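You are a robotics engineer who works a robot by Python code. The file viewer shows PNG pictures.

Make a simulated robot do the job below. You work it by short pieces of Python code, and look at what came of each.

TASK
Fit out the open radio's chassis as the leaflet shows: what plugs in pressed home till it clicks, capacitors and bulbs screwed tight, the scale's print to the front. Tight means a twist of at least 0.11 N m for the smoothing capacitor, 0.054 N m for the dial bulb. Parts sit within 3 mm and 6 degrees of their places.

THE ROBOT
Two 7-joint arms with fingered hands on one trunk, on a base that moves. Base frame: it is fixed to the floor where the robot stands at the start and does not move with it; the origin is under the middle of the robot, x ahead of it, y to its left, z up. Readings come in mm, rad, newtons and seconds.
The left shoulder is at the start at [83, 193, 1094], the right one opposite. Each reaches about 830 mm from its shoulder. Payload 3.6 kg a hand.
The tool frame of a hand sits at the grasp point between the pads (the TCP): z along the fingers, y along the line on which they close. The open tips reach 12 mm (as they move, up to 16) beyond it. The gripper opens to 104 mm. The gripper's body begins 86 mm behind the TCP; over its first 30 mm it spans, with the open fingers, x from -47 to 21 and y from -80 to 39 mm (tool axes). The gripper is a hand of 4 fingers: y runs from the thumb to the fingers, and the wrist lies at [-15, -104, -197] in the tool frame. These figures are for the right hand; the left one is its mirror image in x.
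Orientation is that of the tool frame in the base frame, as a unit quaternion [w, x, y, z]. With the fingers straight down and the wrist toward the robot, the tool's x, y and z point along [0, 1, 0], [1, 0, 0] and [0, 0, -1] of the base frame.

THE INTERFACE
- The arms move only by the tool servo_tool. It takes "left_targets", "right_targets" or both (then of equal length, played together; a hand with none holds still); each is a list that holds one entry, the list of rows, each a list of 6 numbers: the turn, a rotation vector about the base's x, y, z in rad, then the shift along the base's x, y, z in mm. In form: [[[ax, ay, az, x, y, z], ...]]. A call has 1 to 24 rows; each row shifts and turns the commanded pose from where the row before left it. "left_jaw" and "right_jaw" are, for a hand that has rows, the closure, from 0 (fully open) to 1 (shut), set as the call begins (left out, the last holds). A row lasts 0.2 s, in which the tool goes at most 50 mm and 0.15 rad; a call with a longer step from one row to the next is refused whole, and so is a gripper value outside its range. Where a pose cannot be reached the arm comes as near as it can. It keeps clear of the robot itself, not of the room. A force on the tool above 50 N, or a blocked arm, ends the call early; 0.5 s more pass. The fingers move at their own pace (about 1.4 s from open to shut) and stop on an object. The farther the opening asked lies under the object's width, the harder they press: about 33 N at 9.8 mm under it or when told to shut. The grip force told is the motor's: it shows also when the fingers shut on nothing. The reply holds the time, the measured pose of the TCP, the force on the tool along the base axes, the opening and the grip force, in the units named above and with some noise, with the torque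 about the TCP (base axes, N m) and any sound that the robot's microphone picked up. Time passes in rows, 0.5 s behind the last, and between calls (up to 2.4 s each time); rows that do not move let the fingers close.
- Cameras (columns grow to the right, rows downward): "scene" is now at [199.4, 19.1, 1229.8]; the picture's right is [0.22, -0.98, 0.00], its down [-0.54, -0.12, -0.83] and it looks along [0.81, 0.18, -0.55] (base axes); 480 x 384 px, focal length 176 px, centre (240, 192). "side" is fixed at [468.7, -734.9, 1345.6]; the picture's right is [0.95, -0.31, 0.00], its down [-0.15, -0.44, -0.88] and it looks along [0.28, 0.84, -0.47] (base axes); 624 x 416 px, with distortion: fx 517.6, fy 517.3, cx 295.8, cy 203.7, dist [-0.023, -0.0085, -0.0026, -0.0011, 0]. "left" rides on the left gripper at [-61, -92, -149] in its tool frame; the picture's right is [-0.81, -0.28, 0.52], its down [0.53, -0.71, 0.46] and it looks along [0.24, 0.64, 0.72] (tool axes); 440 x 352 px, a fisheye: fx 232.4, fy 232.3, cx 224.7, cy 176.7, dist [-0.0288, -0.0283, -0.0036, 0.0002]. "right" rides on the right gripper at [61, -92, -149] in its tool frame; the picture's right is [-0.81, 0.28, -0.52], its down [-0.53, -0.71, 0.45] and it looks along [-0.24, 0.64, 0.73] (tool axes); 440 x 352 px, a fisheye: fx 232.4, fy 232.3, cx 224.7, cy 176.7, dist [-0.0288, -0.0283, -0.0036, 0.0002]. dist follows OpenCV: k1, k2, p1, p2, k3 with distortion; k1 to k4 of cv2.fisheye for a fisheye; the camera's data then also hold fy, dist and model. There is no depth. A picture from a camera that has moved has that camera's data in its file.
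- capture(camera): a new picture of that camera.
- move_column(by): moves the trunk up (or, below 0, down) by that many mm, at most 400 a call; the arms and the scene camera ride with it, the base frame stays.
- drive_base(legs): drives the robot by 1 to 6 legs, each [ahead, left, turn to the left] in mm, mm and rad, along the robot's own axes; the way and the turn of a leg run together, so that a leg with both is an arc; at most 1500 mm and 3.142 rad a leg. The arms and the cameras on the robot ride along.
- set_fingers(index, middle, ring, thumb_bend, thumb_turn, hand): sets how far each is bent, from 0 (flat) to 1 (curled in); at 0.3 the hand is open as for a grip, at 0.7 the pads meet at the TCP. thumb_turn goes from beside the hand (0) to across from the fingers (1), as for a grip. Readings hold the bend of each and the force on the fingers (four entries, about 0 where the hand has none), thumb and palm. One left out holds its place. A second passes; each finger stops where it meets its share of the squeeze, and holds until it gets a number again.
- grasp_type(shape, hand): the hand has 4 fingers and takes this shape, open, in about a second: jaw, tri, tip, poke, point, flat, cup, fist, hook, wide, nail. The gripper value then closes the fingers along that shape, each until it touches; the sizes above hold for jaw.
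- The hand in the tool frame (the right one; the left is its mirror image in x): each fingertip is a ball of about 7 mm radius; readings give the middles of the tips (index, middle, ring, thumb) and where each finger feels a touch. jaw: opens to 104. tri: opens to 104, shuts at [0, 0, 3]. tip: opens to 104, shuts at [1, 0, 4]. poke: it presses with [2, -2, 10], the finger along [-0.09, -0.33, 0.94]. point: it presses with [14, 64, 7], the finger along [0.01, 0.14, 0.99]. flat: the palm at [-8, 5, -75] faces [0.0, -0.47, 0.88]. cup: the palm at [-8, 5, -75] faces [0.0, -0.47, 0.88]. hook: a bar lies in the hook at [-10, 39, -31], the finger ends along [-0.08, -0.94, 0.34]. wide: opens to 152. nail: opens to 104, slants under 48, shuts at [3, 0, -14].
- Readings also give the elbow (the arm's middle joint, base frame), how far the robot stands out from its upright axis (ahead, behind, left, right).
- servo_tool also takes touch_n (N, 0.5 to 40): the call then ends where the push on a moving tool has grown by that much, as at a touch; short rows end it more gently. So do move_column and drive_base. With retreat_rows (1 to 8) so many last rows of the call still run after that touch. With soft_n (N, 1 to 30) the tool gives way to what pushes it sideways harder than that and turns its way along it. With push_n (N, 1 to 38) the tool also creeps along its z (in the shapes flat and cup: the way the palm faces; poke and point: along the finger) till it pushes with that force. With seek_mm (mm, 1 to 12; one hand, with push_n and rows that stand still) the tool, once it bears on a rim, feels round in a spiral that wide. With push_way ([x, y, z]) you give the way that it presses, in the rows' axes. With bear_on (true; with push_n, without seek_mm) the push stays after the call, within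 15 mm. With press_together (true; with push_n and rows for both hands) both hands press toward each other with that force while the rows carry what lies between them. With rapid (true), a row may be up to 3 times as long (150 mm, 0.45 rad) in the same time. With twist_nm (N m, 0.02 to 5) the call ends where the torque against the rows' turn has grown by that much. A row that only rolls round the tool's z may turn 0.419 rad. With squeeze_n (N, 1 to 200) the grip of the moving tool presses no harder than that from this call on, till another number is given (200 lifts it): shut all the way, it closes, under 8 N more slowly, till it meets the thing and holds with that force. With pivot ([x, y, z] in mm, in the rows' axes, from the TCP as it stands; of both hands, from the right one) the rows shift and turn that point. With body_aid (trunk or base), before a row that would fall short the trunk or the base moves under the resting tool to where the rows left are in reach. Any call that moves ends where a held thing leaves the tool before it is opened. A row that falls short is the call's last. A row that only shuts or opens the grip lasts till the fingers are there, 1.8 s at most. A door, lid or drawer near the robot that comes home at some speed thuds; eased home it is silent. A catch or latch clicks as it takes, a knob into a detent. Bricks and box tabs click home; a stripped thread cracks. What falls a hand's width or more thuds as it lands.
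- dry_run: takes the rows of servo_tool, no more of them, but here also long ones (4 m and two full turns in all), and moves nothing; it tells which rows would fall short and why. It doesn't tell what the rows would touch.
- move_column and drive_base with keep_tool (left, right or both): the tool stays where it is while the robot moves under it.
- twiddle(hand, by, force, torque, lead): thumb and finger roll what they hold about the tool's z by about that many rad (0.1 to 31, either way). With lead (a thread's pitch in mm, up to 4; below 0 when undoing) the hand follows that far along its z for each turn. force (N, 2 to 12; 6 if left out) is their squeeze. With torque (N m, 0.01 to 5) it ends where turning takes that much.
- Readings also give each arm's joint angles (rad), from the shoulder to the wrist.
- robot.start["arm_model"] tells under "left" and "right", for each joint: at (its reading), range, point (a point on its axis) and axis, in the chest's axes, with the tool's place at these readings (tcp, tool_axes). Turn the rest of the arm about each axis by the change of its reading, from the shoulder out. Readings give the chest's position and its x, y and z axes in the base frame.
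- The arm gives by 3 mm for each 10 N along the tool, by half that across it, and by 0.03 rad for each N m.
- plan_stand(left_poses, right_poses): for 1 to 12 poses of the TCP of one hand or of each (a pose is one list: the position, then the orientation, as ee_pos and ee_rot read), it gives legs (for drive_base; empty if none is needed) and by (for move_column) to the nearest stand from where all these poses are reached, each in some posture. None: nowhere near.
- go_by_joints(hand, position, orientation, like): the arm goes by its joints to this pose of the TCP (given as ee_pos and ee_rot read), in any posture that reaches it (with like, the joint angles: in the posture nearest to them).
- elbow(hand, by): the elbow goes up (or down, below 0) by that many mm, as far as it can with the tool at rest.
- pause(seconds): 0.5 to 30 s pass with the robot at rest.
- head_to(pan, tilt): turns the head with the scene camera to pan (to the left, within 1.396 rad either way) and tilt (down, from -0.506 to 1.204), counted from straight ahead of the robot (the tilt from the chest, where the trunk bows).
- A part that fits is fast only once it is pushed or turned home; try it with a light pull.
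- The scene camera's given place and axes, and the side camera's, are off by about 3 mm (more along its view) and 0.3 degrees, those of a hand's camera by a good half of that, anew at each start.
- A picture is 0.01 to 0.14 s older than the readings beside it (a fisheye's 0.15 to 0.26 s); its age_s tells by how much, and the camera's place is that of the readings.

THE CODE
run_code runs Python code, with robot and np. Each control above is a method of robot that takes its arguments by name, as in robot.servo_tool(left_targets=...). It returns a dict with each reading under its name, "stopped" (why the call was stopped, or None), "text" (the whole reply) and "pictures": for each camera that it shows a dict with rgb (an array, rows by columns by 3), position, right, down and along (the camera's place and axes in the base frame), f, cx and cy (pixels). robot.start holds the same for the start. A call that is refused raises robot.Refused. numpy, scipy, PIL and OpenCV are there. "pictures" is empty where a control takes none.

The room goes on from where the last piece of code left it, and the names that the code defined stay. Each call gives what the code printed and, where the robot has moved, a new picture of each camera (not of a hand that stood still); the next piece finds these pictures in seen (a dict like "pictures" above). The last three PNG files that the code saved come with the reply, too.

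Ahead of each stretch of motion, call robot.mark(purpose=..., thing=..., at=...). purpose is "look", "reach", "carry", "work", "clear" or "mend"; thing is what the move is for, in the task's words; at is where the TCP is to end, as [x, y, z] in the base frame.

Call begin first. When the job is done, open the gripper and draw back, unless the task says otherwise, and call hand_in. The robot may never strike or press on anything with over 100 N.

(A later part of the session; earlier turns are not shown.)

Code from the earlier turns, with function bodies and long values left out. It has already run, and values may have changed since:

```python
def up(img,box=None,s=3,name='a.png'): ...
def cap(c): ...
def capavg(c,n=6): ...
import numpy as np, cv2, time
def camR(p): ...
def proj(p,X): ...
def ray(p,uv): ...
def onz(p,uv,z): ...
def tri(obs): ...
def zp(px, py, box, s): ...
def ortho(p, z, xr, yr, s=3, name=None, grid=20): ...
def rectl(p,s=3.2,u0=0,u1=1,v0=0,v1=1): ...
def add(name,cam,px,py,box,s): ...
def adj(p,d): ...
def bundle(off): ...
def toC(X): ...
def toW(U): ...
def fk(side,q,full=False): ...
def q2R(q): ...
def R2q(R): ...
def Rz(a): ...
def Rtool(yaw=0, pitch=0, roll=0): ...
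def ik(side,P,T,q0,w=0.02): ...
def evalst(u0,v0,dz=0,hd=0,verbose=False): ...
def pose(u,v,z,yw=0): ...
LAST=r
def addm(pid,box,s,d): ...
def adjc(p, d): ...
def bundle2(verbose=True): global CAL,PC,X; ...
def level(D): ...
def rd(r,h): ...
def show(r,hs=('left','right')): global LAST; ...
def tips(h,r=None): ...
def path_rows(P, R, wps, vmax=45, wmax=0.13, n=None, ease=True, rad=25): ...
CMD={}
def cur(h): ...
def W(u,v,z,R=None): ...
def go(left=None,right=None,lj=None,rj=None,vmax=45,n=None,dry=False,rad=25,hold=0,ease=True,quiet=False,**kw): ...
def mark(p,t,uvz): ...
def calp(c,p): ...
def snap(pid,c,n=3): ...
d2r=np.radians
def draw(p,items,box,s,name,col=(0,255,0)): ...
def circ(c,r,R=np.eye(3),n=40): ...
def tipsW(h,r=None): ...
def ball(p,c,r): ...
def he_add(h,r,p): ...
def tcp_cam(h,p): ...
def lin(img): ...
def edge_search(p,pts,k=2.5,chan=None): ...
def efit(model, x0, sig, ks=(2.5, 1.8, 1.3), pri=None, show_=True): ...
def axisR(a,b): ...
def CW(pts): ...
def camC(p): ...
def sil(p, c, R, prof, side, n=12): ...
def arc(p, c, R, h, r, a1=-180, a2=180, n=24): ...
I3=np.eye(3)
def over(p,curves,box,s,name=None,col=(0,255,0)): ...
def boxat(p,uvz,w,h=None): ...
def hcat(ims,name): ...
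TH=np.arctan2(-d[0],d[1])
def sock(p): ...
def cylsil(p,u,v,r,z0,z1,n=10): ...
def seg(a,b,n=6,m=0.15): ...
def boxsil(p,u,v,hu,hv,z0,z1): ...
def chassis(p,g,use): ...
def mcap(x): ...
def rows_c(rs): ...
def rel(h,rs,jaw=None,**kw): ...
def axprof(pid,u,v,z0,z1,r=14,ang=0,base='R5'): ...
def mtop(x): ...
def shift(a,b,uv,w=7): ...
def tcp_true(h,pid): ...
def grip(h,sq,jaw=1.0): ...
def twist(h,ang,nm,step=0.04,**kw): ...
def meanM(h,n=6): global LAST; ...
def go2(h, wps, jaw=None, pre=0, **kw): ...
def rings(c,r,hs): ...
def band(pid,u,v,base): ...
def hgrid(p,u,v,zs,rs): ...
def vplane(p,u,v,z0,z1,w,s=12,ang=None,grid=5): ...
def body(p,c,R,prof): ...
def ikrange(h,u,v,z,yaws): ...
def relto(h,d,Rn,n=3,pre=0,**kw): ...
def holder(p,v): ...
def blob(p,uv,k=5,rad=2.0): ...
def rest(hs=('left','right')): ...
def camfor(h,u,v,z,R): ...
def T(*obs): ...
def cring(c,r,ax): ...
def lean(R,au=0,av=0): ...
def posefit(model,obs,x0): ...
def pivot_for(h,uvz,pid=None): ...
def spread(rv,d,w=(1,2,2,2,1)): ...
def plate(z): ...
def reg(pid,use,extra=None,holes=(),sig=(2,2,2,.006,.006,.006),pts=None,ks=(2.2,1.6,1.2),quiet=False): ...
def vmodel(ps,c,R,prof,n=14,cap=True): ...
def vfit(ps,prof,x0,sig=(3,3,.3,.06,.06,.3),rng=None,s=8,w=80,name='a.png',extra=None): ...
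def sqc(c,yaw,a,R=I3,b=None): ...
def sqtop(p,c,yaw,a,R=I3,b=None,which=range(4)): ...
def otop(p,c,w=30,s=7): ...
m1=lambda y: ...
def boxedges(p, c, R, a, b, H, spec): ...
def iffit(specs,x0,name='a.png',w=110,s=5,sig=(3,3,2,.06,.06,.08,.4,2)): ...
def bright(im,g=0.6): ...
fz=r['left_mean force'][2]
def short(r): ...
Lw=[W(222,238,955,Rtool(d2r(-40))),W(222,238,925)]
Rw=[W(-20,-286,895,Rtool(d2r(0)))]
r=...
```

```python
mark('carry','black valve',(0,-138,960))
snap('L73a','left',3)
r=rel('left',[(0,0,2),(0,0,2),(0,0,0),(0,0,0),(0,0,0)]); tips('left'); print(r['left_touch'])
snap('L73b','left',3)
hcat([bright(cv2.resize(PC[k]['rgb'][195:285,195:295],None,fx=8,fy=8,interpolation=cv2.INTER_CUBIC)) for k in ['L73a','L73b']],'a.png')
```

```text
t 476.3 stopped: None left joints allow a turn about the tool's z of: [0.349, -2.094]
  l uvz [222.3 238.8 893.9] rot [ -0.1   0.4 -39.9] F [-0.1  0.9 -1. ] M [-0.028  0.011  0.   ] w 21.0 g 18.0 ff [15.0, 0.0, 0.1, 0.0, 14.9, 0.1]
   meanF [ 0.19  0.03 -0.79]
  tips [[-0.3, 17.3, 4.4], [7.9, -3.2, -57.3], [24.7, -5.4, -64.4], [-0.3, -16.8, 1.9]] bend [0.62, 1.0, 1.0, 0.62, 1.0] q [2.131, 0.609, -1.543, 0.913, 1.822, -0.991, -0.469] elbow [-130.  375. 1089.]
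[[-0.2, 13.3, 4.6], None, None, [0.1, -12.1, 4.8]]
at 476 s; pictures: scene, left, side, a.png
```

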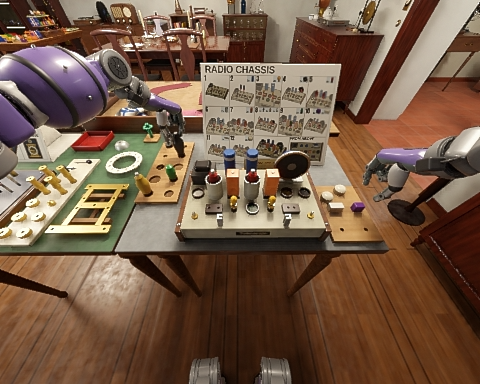

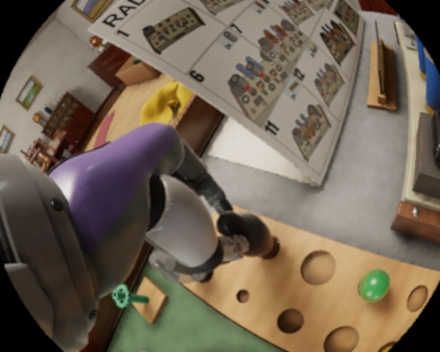

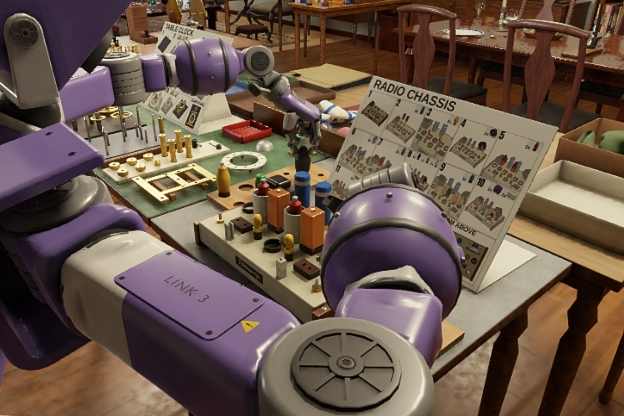

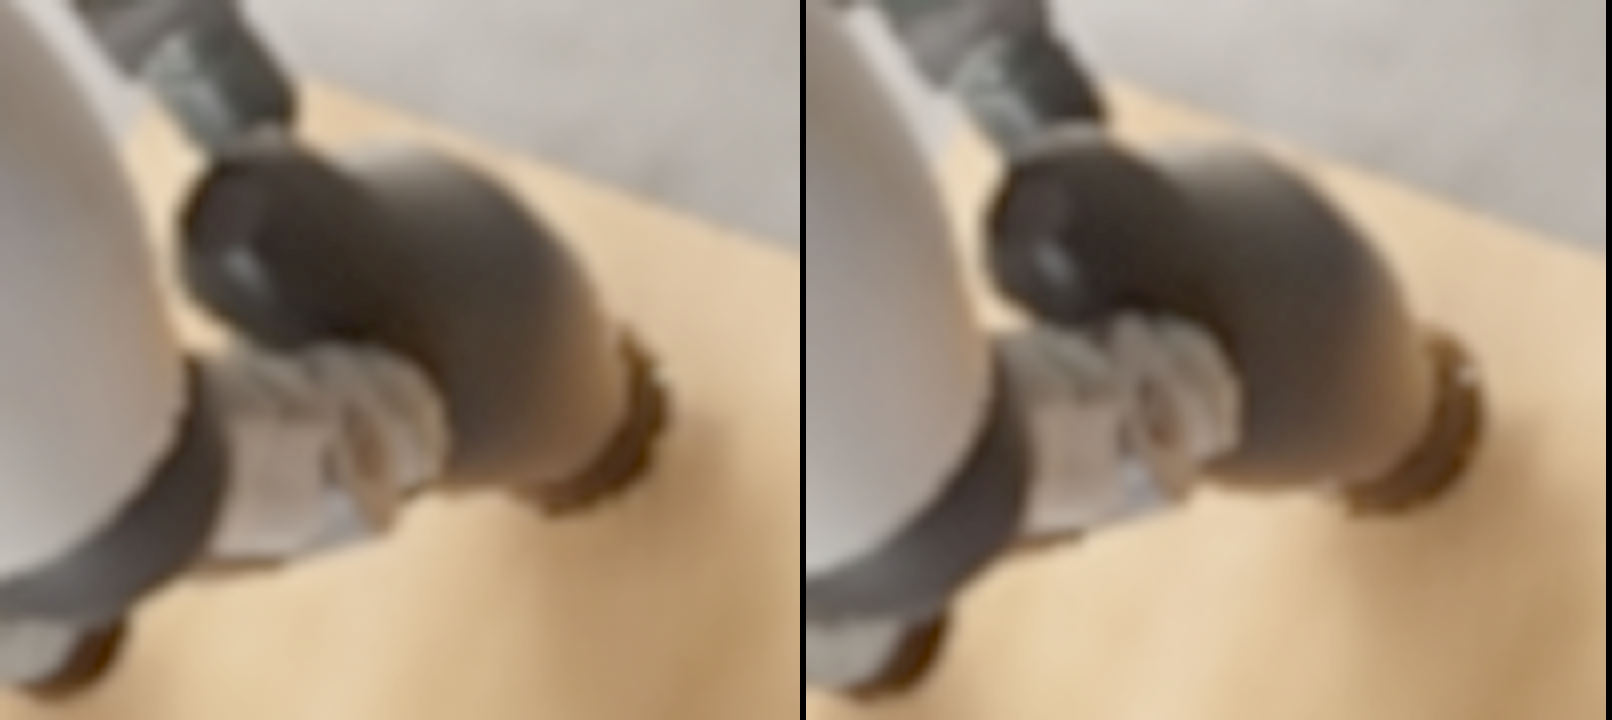

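```python
P=toC(rd(LAST,'left')[0]); CMD.pop('left',None)
wp=[W(P[0],P[1],945),W(110,130,1040,Rtool(d2r(-40))),W(0,-90,1046),W(0,-138,1030),W(0,-138,962)]
r=go2('left',wp,rad=18,dry=True)
if not short(r):
    r=go2('left',wp,rad=18,hold=2); tips('left')
    for pid,c in [('L74','left'),('R74','right'),('S74','side'),('C74','scene')]: snap(pid,c,4)
    pL=reg('L74',['vY'],holes=['h3','h4'],extra=lambda q:holder(q,-43.9)); pR=reg('R74',['vY'],holes=['h3','h4'])
    print(tcp_true('left','L74'))
    hcat([bright(vplane(p,0,-138,835,985,30,s=6)) for p in [pL,pR,PC['C74']]],'b.png')
```

```text
15 rows; ['every row is in reach', 'left fingertips at the last pose, as now bent (base frame): [[782.0, -117.0, 958.0], [765.0, -103.0, 1020.0], [769.0, -87.0, 1027.0], [750.0, -106.0, 960.0]]']
t 479.8 stopped: None left joints allow a turn about the tool's z of: [1.745, -1.396]
  l uvz [   0.5 -137.7  962.1] rot [  0.3  -0.2 -40.2] F [-0.3 -0.2 -0.8] M [0.007 0.019 0.   ] w 21.1 g 17.7 ff [14.8, 0.0, 0.1, 0.0, 14.7, 0.1]
  tips [[-0.3, 17.3, 4.4], [8.4, -2.0, -57.9], [25.1, -4.6, -66.2], [-0.3, -16.8, 1.9]] bend [0.62, 1.0, 1.0, 0.62, 1.0] q [2.464, 0.106, -1.702, 1.688, 1.326, -1.052, 1.026] elbow [-105.  225. 1186.]
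reg L74 [ 0.52 -2.21  0.52 -0.06 -0.1  -0.11] holes [0.2 0.1]
reg R74 [-0.83  0.89  1.18  0.01 -0.05  0.1 ] holes [0.1 0.1]
(array([   0.586, -140.112,  963.081]), array([  0.19 ,  -0.315, -40.265]))
at 480 s; pictures: scene, left, side, b.png
```

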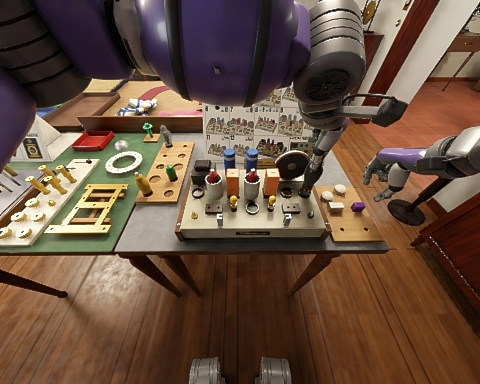

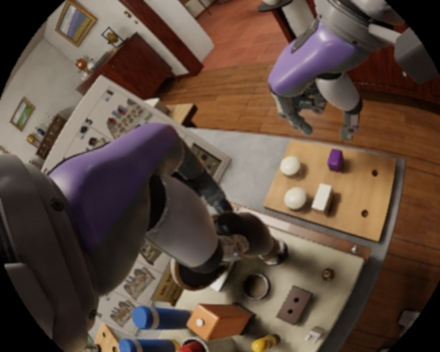

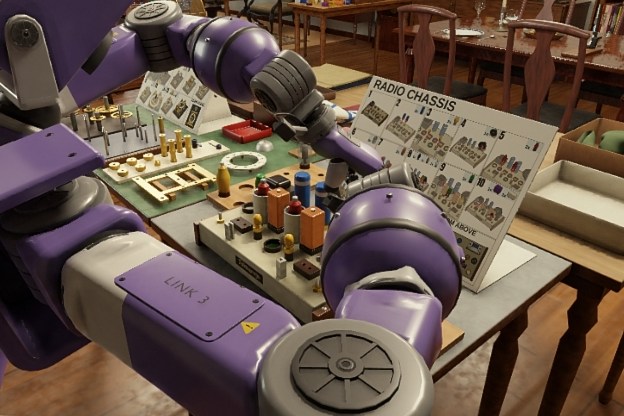

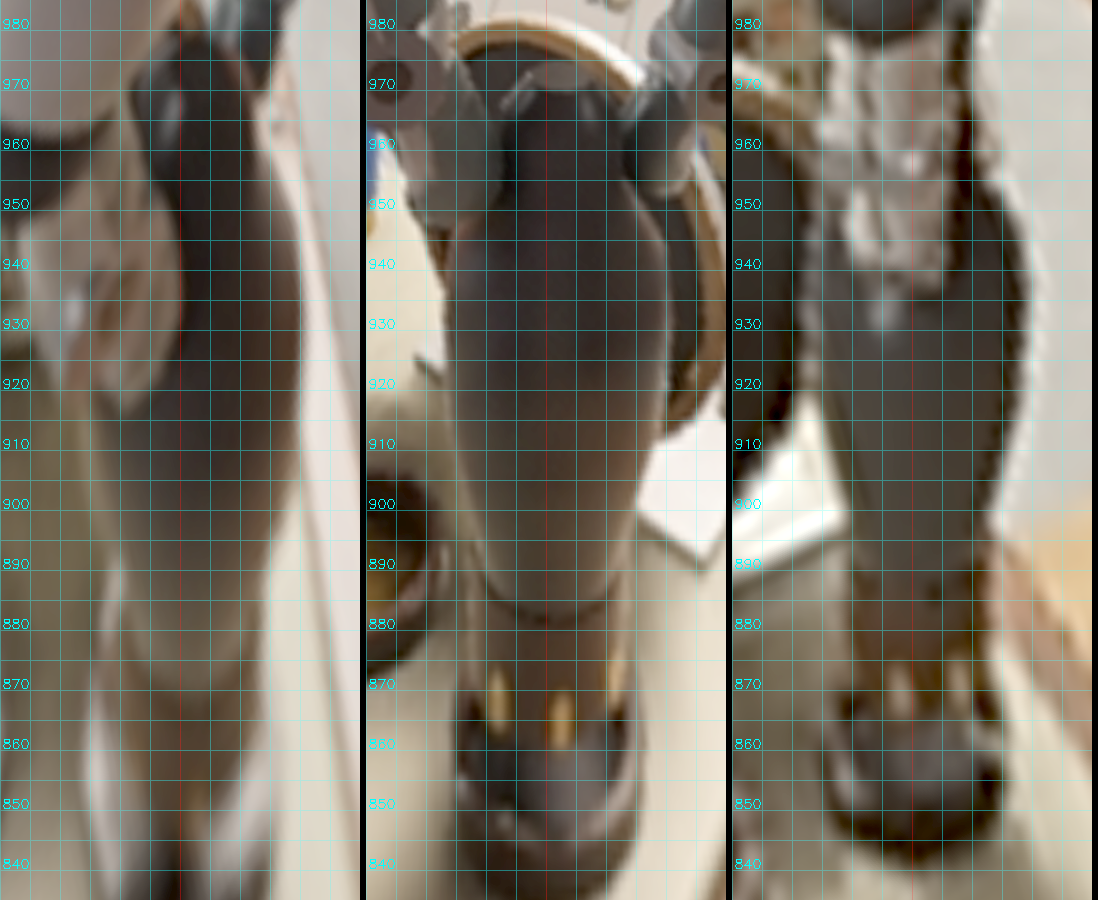

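```python
BLK=np.array([(1,12.4),(15,12.4),(17,12.2),(25,13.6),(35,15.7),(45,17.4),(55,18.4),(62,18.4),(68,16.5)],float)
def vfit2(ps,prof,x0,free=True,name='a.png',w=110,s=6,sig0=(3,3,1,.06,.06)):
    n=len(prof)
    def m(x):
        R=axisR(x[3],x[4]); out=[]
        for p,sides,(h0,h1) in ps:
            hh=np.linspace(h0,h1,10); pr=np.c_[hh,np.interp(hh,prof[:,0],prof[:,1]+x[5]+x[6:6+n])]
            for sd in sides: out.append((p,sil(p,x[:3],R,pr,sd,16)))
        return out
    x=efit(m,list(x0)+[0]*(6+n-len(x0)),list(sig0)+[.3]+[.5 if free else .02]*n,ks=(3,2,1.3),show_=False)
    print('foot',x[:3].round(2),'lean',np.degrees(x[3:5]).round(1),'dr',x[5].round(2),x[6:].round(1))
    sp=[]; ims=[]
    for p,_,_ in ps:
        if any(p is q for q in sp): continue
        sp.append(p); ims.append(bright(over(p,m(x),boxat(p,(x[0],x[1],x[2]+30),w),s)))
    hcat(ims,name); return x
x=vfit2([(pL,(1,),(5,66)),(pL,(-1,),(8,45)),(pR,(1,-1),(3,66))],BLK,[-1,-139.7,877])
```

```text
foot [  -2.27 -138.29  877.21] lean [ 2.4 -2. ] dr 0.22 [-0.3  0.3  0.3 -0.1 -0.1 -0.1  0.1  0.2  0.3]
at 480 s; pictures: a.png
```

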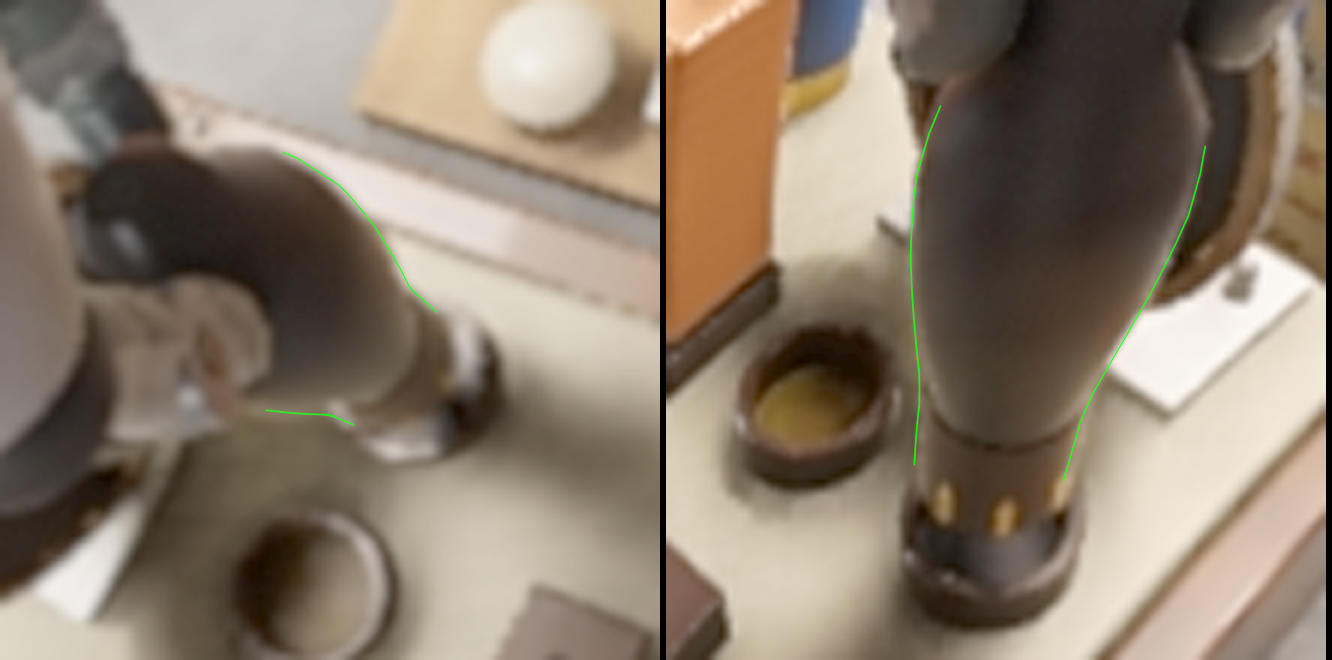

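```python
piv=[float(a) for a in Rz(TH)@np.array([-2.5,1,-85.])]
rv=np.radians([-0.8,-1.9,0])
r=rel('left',[tuple(rv/2)+(0.8,0.5,-4),tuple(rv/2)+(0.8,0.5,-4.5),(0,0,-1.5),(0,0,0),(0,0,0)],pivot=piv)
for pid,c in [('L75','left'),('R75','right'),('C75','scene')]: snap(pid,c,4)
pL=reg('L75',['vY'],holes=['h3','h4'],extra=lambda q:holder(q,-43.9)); pR=reg('R75',['vY'],holes=['h3','h4'])
print(tcp_true('left','L75'))
hcat([bright(vplane(p,0,-138,825,935,25,s=8)) for p in [pL,pR,PC['C75']]],'b.png')
```

```text
t 481.0 stopped: None left joints allow a turn about the tool's z of: [1.92, -1.396]
  l uvz [  -1.  -135.9  951.9] rot [  0.1  -2.2 -40.1] F [-0.4 -0.4 -0.6] M [-0.004 -0.009  0.03 ] w 20.8 g 17.6 ff [14.7, 0.0, 0.0, 0.0, 14.6, 0.1]
   meanF [-0.36 -0.09 -0.1 ]
reg L75 [ 0.22 -0.86  2.28 -0.01 -0.03 -0.03] holes [0.2 0.2]
reg R75 [-1.21  0.96  1.43 -0.04 -0.03  0.1 ] holes [0.1 0.3]
(array([  -0.098, -137.277,  951.129]), array([  0.13 ,  -2.087, -40.066]))
at 481 s; pictures: scene, left, side, b.png
```

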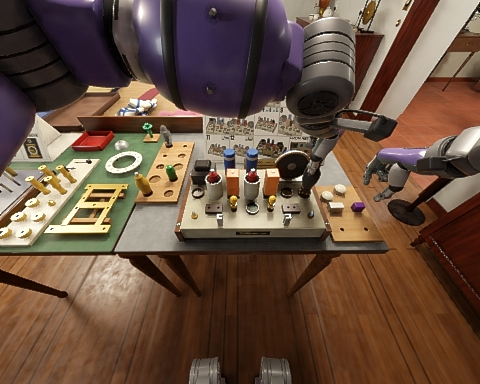

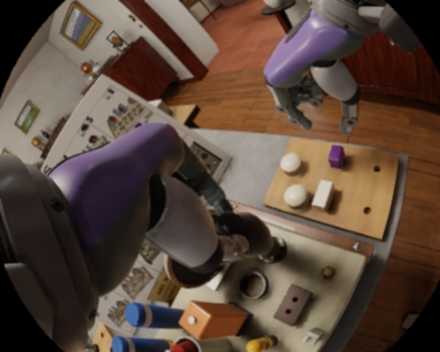

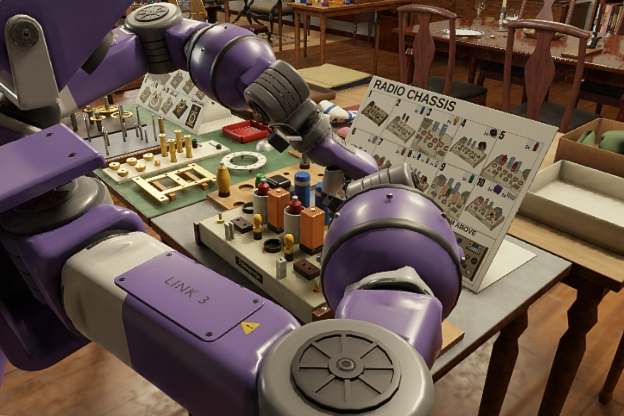

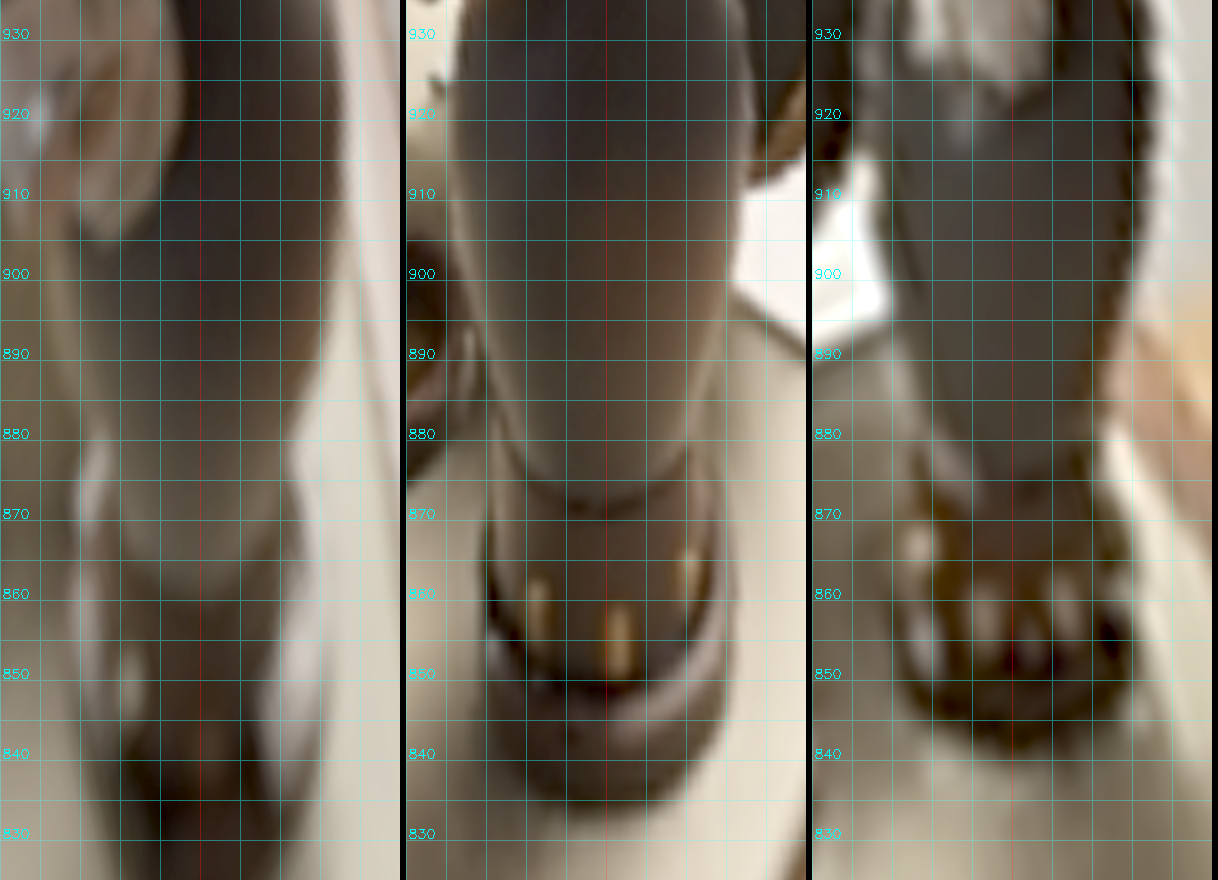

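```python
mark('work','black valve',(-0.5,-136.3,941))
r=rel('left',[(0.6,-0.4,-0.5)]+[(0,0,-1.8)]*10,touch_n=5); tips('left')
```

```text
t 483.4 stopped: stopped in row 10 (left hand): the force on the tool changed by as much as was asked; the commanded pose now lies on the row's line, as far along as the tool got left joints allow a turn about the tool's z of: [1.92, -1.396] | heard: snap | stopped in row 10 (left hand): the force on the tool changed by as much as was asked; the commanded pose now lies on the row's line, as far along as the tool got
  l uvz [  -0.8 -137.1  943. ] rot [  0.1  -2.2 -40.1] F [ 1.  -1.3  0.3] M [ 0.015  0.037 -0.03 ] w 20.2 g 17.6 ff [15.7, 0.0, 0.0, 0.0, 14.5, 0.0]
  tips [[-0.3, 17.3, 4.4], [8.4, -2.0, -57.9], [25.1, -4.6, -66.2], [0.6, -16.5, 2.6]] bend [0.62, 1.0, 1.0, 0.62, 1.0] q [2.431, 0.117, -1.731, 1.74, 1.218, -1.03, 1.1] elbow [-100.  230. 1176.]
at 483 s; pictures: scene, left, side
```

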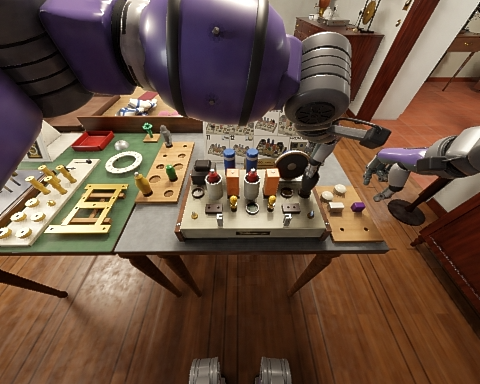

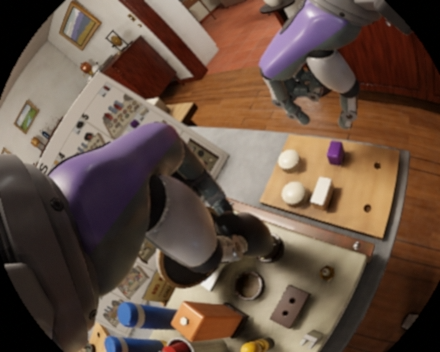

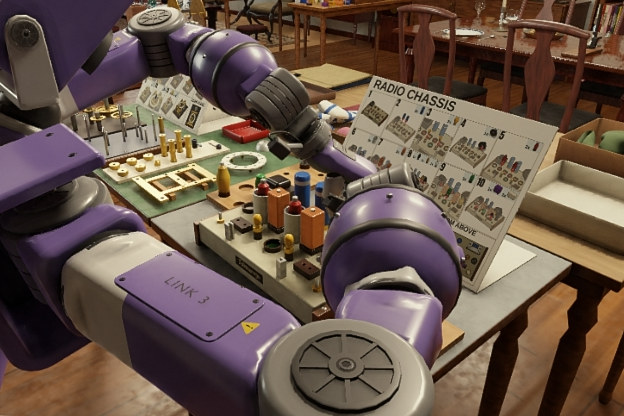

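```python
r=rel('left',[(0,0,1.0),(0,0,0.9),(0,0,0),(0,0,0),(0,0,0)])
fz=r['left_mean force'][2]
if fz<-2.0:
    P=toC(rd(LAST,'left')[0]); CMD.pop('left',None)
    wp=[W(P[0]-1,P[1],995),W(20,150,985,Rtool(d2r(-45))),W(41.5,298.8,955),W(41.5,298.8,915)]
    r=go2('left',wp,rad=18,dry=True)
    if not short(r):
        mark('reach','yellow valve',(41.5,298.8,915))
        r=go2('left',wp,jaw=0.64,pre=2,rad=18,hold=2)
        for pid,c in [('R76','right'),('S76','side'),('L76','left')]: snap(pid,c,3)
        pR=reg('R76',['vY'],holes=['h3','h4']); pL=reg('L76',['vW'],holes=['h1','h2'])
        print(tcp_true('left','L76'),toC(rd(LAST,'left')[0]))
        hcat([bright(vplane(pR,0,-138,835,965,25,s=6))]+[bright(vplane(PC[k],40.5,299,795,905,25,s=7)) for k in ['L76','S76','L64']],'a.png')
```

```text
t 484.5 stopped: None left joints allow a turn about the tool's z of: [1.92, -1.396]
  l uvz [  -0.9 -136.7  943.5] rot [  0.   -2.1 -40.3] F [ 0.2 -4.2 -3.6] M [-0.017 -0.015 -0.06 ] w 20.1 g 18.1 ff [15.4, 0.0, 0.0, 0.0, 12.9, 0.1]
   meanF [ 0.61 -3.29 -3.24]
14 rows; ['every row is in reach', 'left fingertips at the last pose, as now bent (base frame): [[659.0, 304.0, 911.0], [645.0, 318.0, 973.0], [649.0, 335.0, 981.0], [629.0, 317.0, 913.0]]']
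t 489.9 stopped: None left joints allow a turn about the tool's z of: [2.618, -3.142]
  l uvz [ 41.1 299.  915.6] rot [  0.1  -0.1 -44.6] F [-0.4  0.3 -0.1] M [-0.019  0.007  0.   ] w 38.7 g 0.1 ff [0.1, 0.1, 0.0, 0.0, 0.1, 0.1]
reg R76 [ 0.29  1.25  0.1   0.03 -0.08  0.04] holes [0.1 0.2]
reg L76 [-0.5  -0.09  0.76  0.04  0.11  0.  ] holes [0.2 0.1]
(array([ 41.817, 299.383, 916.194]), array([  0.066,  -0.246, -44.475])) [ 41.098 299.022 915.6  ]
at 490 s; pictures: scene, left, side, a.png
```

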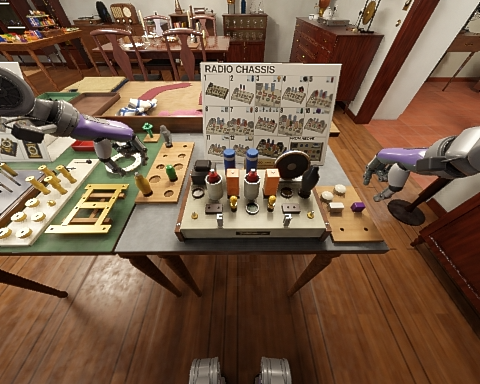

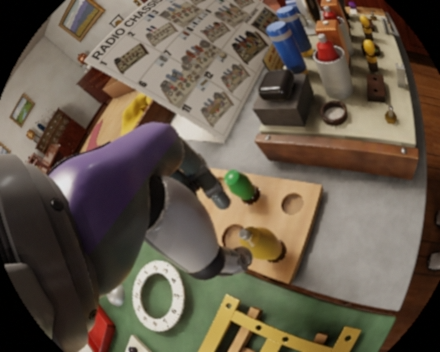

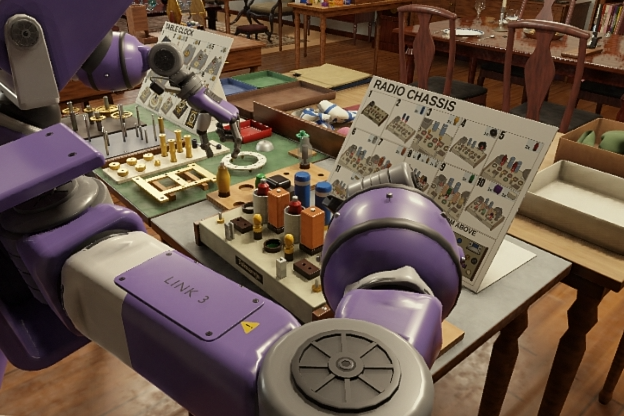

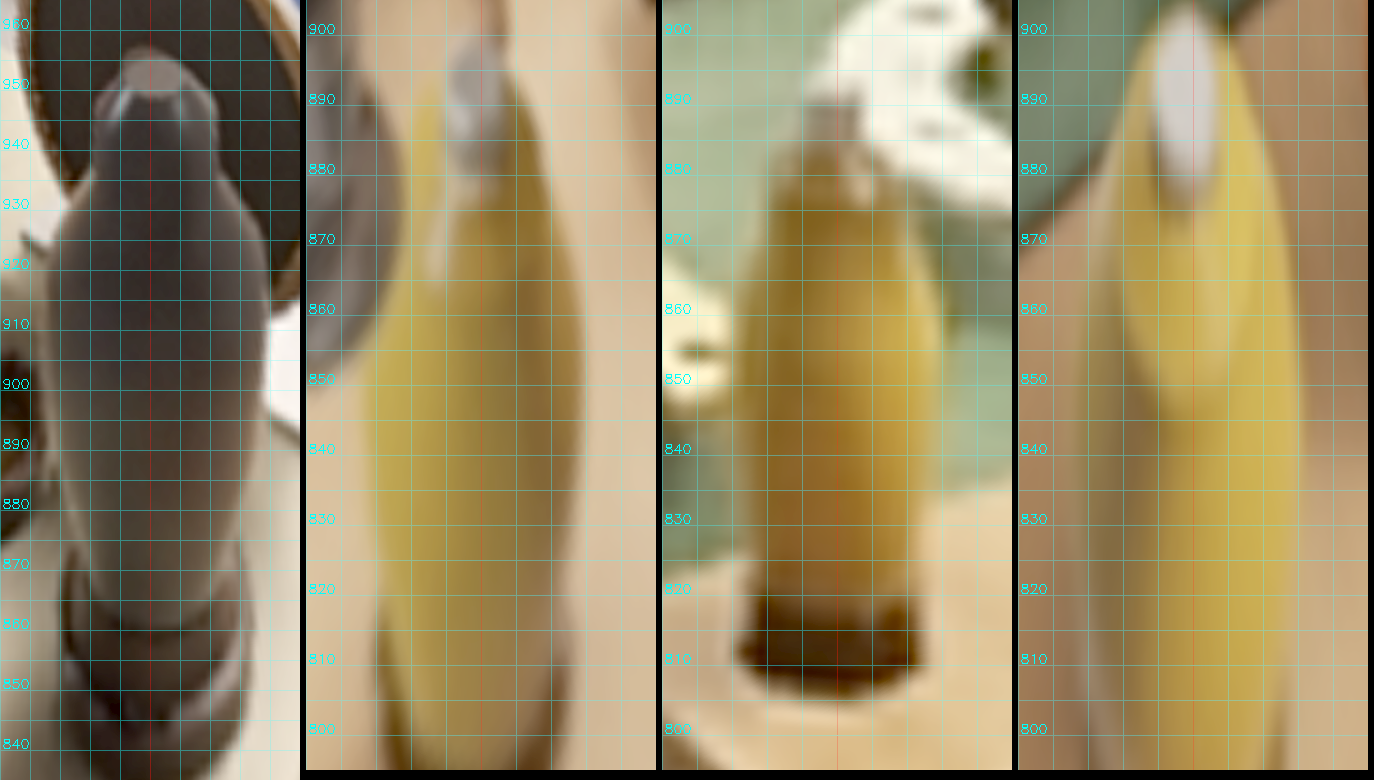

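```python
snap('S76','side',8); snap('C76','scene',8)
P=np.array([41.8,299.4,916.2]); ex=np.array([.707,.707,0])
ims=[]
c=P+17*ex
ims.append(bright(vplane(PC['S76'],c[0],c[1],890,1030,80,s=5.5,ang=np.radians(-45),grid=10)))
c=np.array([3.5,93,0])+np.array([0,17,0])
ims.append(bright(vplane(PC['S53'],c[0],c[1],912,1052,80,s=5.5,ang=0,grid=10)))
hcat(ims,'a.png')
# right hand seen from the left hand's camera
PR=toC(rd(LAST,'right')[0]); print(PR)
hcat([bright(vplane(PC['L75'],PR[0],PR[1]-17,870,1010,80,s=5.5,ang=0,grid=10)),bright(vplane(PC['C76'],PR[0]+25,PR[1],870,1010,80,s=5.5,ang=-np.pi/2,grid=10))],'b.png')
```

```text
[ -19.083 -285.451  895.6  ]
at 490 s; pictures: a.png, b.png
```

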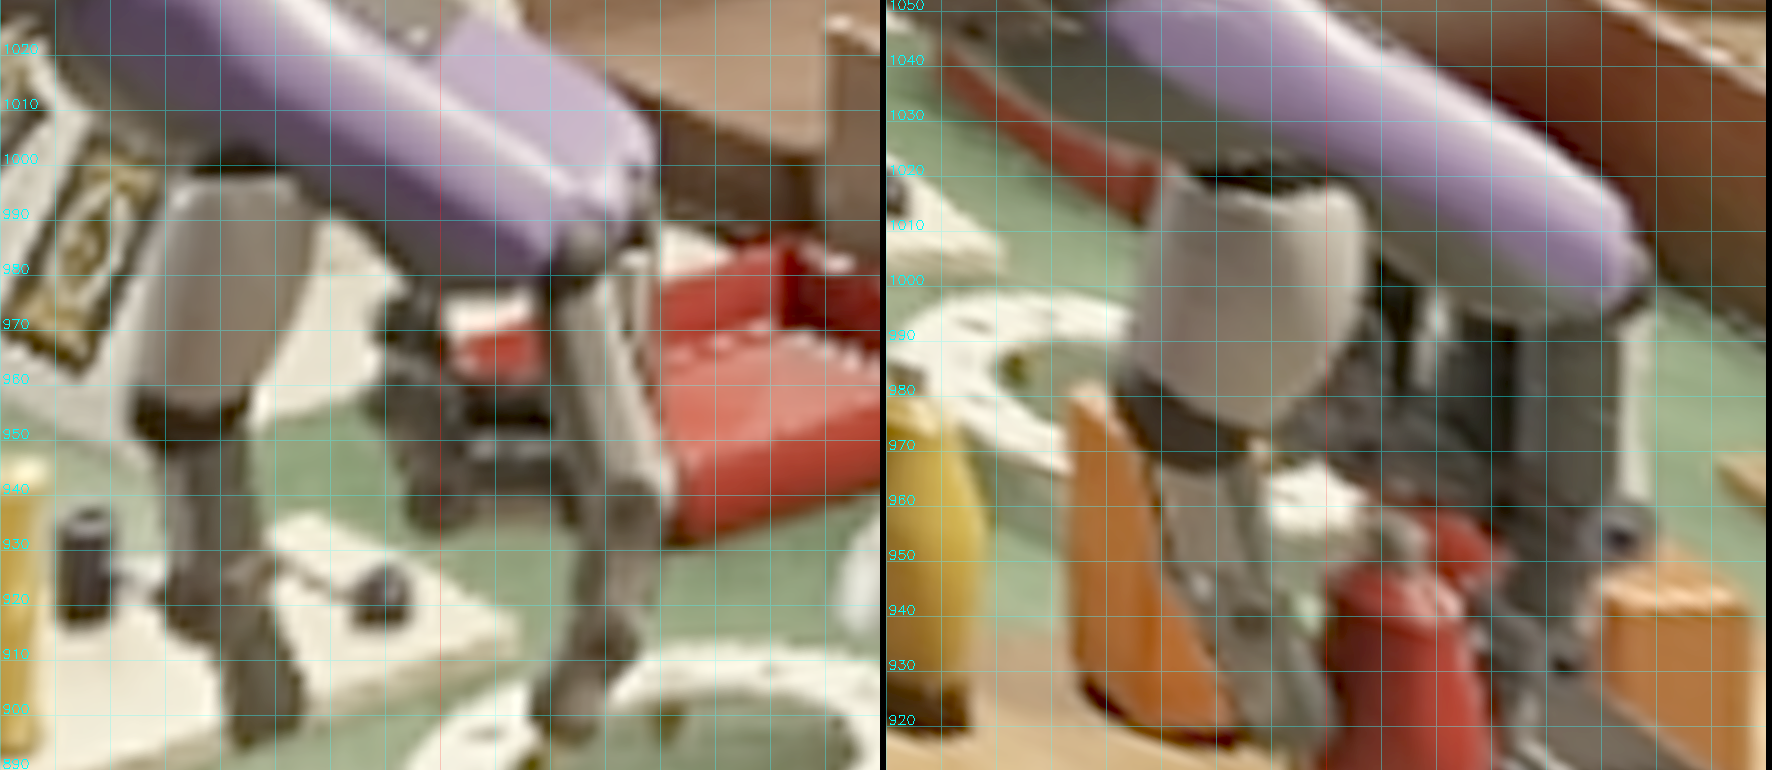

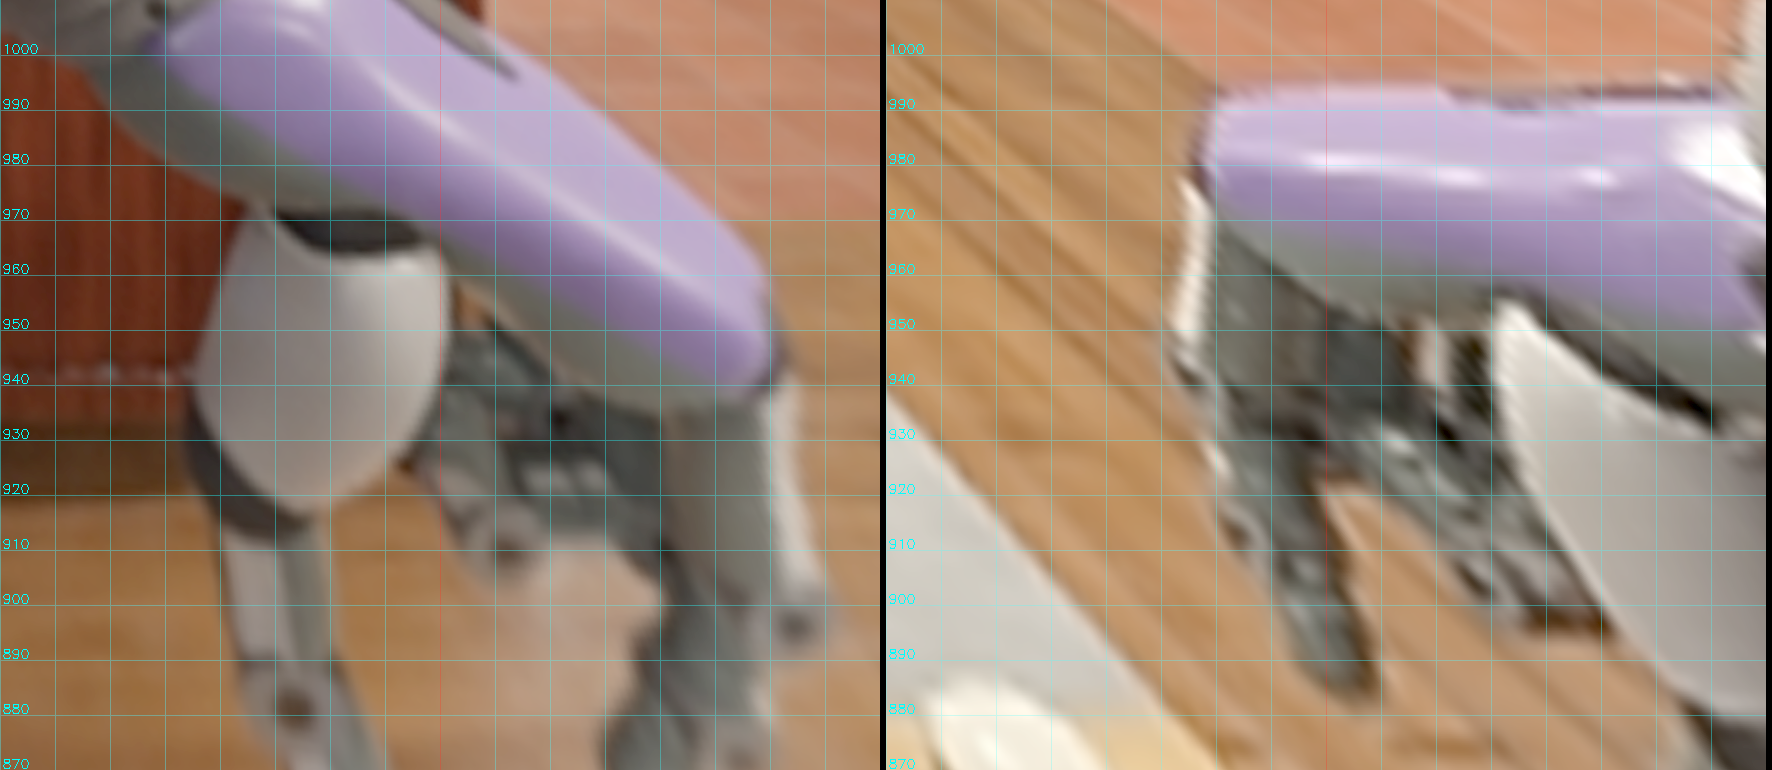

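```python
mark('reach','yellow valve',(41,299,876.5))
CMD.pop('left',None)
r=rel('left',[(0,0,-8),(0,0,-17),(0,0,-10),(0,0,-4)])
if not short(r): r=grip('left',18)
```

```text
t 491.1 stopped: None left joints allow a turn about the tool's z of: [2.793, -2.967]
  l uvz [ 43.  298.8 876.7] rot [  0.1  -0.1 -44.6] F [-0.  -0.1 -0.4] M [0.035 0.008 0.   ] w 38.7 g 0.0 ff [0.0, 0.0, 0.0, 0.0, 0.0, 0.1]
t 492.4 stopped: None left joints allow a turn about the tool's z of: [2.793, -2.967]
  l uvz [ 43.  298.9 877. ] rot [  0.1  -0.1 -44.6] F [-0.3 -0.2 -0.2] M [ 0.008 -0.035  0.04 ] w 20.3 g 17.8 ff [13.3, 0.0, 0.0, 0.0, 13.7, 0.1]
  tips [[0.3, 13.7, 3.3], [9.2, -3.3, -49.5], [24.7, -6.9, -57.8], [0.0, -18.9, 2.3]] bend [0.64, 0.94, 0.97, 0.61, 1.0] q [2.238, 1.264, -1.74, 1.822, 1.749, -0.855, -0.288] elbow [-279.  511. 1101.]
  touch [[0.3, 10.5, 5.2], None, None, [0.3, -14.3, 3.9]] meanF [0.13 0.28 0.31]
at 492 s; pictures: scene, left, side
```

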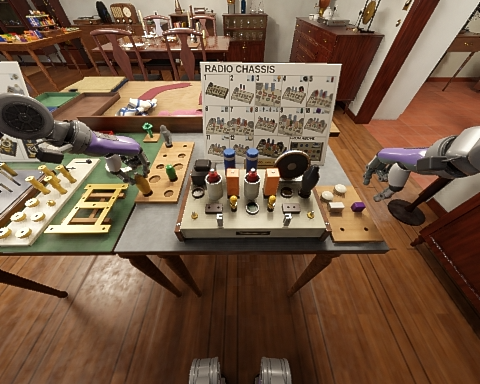

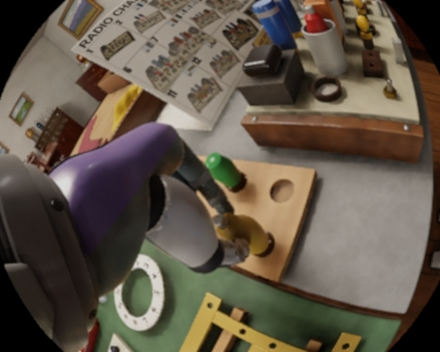

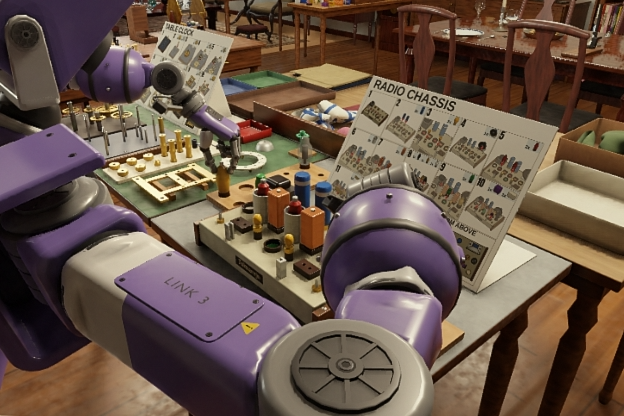

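```python
mark('carry','yellow valve',(0.5,-93,950))
P=toC(rd(LAST,'left')[0]); CMD.pop('left',None)
wp=[W(P[0],P[1],930),W(15,170,1022,Rtool(d2r(-45))),W(0.5,-93,1028),W(0.5,-93,951)]
r=go2('left',wp,rad=18,dry=True)
if not short(r):
    r=go2('left',wp,rad=18,hold=2); tips('left')
    for pid,c in [('L77','left'),('R77','right'),('S77','side'),('C77','scene')]: snap(pid,c,4)
    blk=lambda q:[(q,sil(q,np.array([0,-138,857.]),I3,BLK[3:]+[0,.3],s,12)) for s in (1,-1)]
    pL=reg('L77',['vG'],holes=['h3','h4'],extra=lambda q:holder(q,-43.9)+blk(q)); pR=reg('R77',[],holes=['h3','h4'],extra=blk)
    print(tcp_true('left','L77'))
    hcat([bright(vplane(p,0,-92,835,985,30,s=6)) for p in [pL,pR,PC['C77']]],'b.png')
    YEL=np.array([(1,12.4),(15,12.4),(17,12.2),(27,13.4),(37,14.8),(46,15.6),(55,14.5),(64,12.3),(71,10.3)],float)
    x=vfit2([(pL,(1,),(5,66)),(pL,(-1,),(8,30)),(pR,(-1,),(3,60))],YEL,[0,-92,879])
```

```text
14 rows; ['every row is in reach', 'left fingertips at the last pose, as now bent (base frame): [[761.0, -75.0, 946.0], [749.0, -60.0, 999.0], [752.0, -44.0, 1008.0], [731.0, -62.0, 947.0]]']
t 495.9 stopped: None left joints allow a turn about the tool's z of: [2.094, -1.92]
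  l uvz [ -0.8 -94.1 950.3] rot [ -0.1  -0.1 -45. ] F [ 1.  -0.5 -0.9] M [ 0.009 -0.004  0.04 ] w 16.3 g 17.8 ff [15.4, 0.0, 0.0, 0.1, 15.6, 0.1]
  tips [[0.3, 13.7, 3.3], [8.7, -2.5, -59.1], [24.7, -4.9, -65.5], [0.0, -17.6, 1.8]] bend [0.64, 1.0, 1.0, 0.61, 1.0] q [2.456, 0.267, -1.733, 1.82, 1.332, -0.976, 0.922] elbow [-107.  280. 1180.]
reg L77 [ 0.29  0.01  1.29 -0.13  0.07  0.03] holes [1.  0.7]
reg R77 [-1.03  0.93  0.69 -0.   -0.17  0.14] holes [0.2 0.3]
(array([  0.014, -93.196, 948.699]), array([  0.004,  -0.344, -44.871]))
foot [ -5.74 -92.58 878.74] lean [ 2.3 -0.1] dr 0.02 [-0.2 -0.3 -0.1  0.2  0.6  0.1  0.2 -0.1 -0. ]
at 496 s; pictures: scene, left, side, b.png, a.png
```

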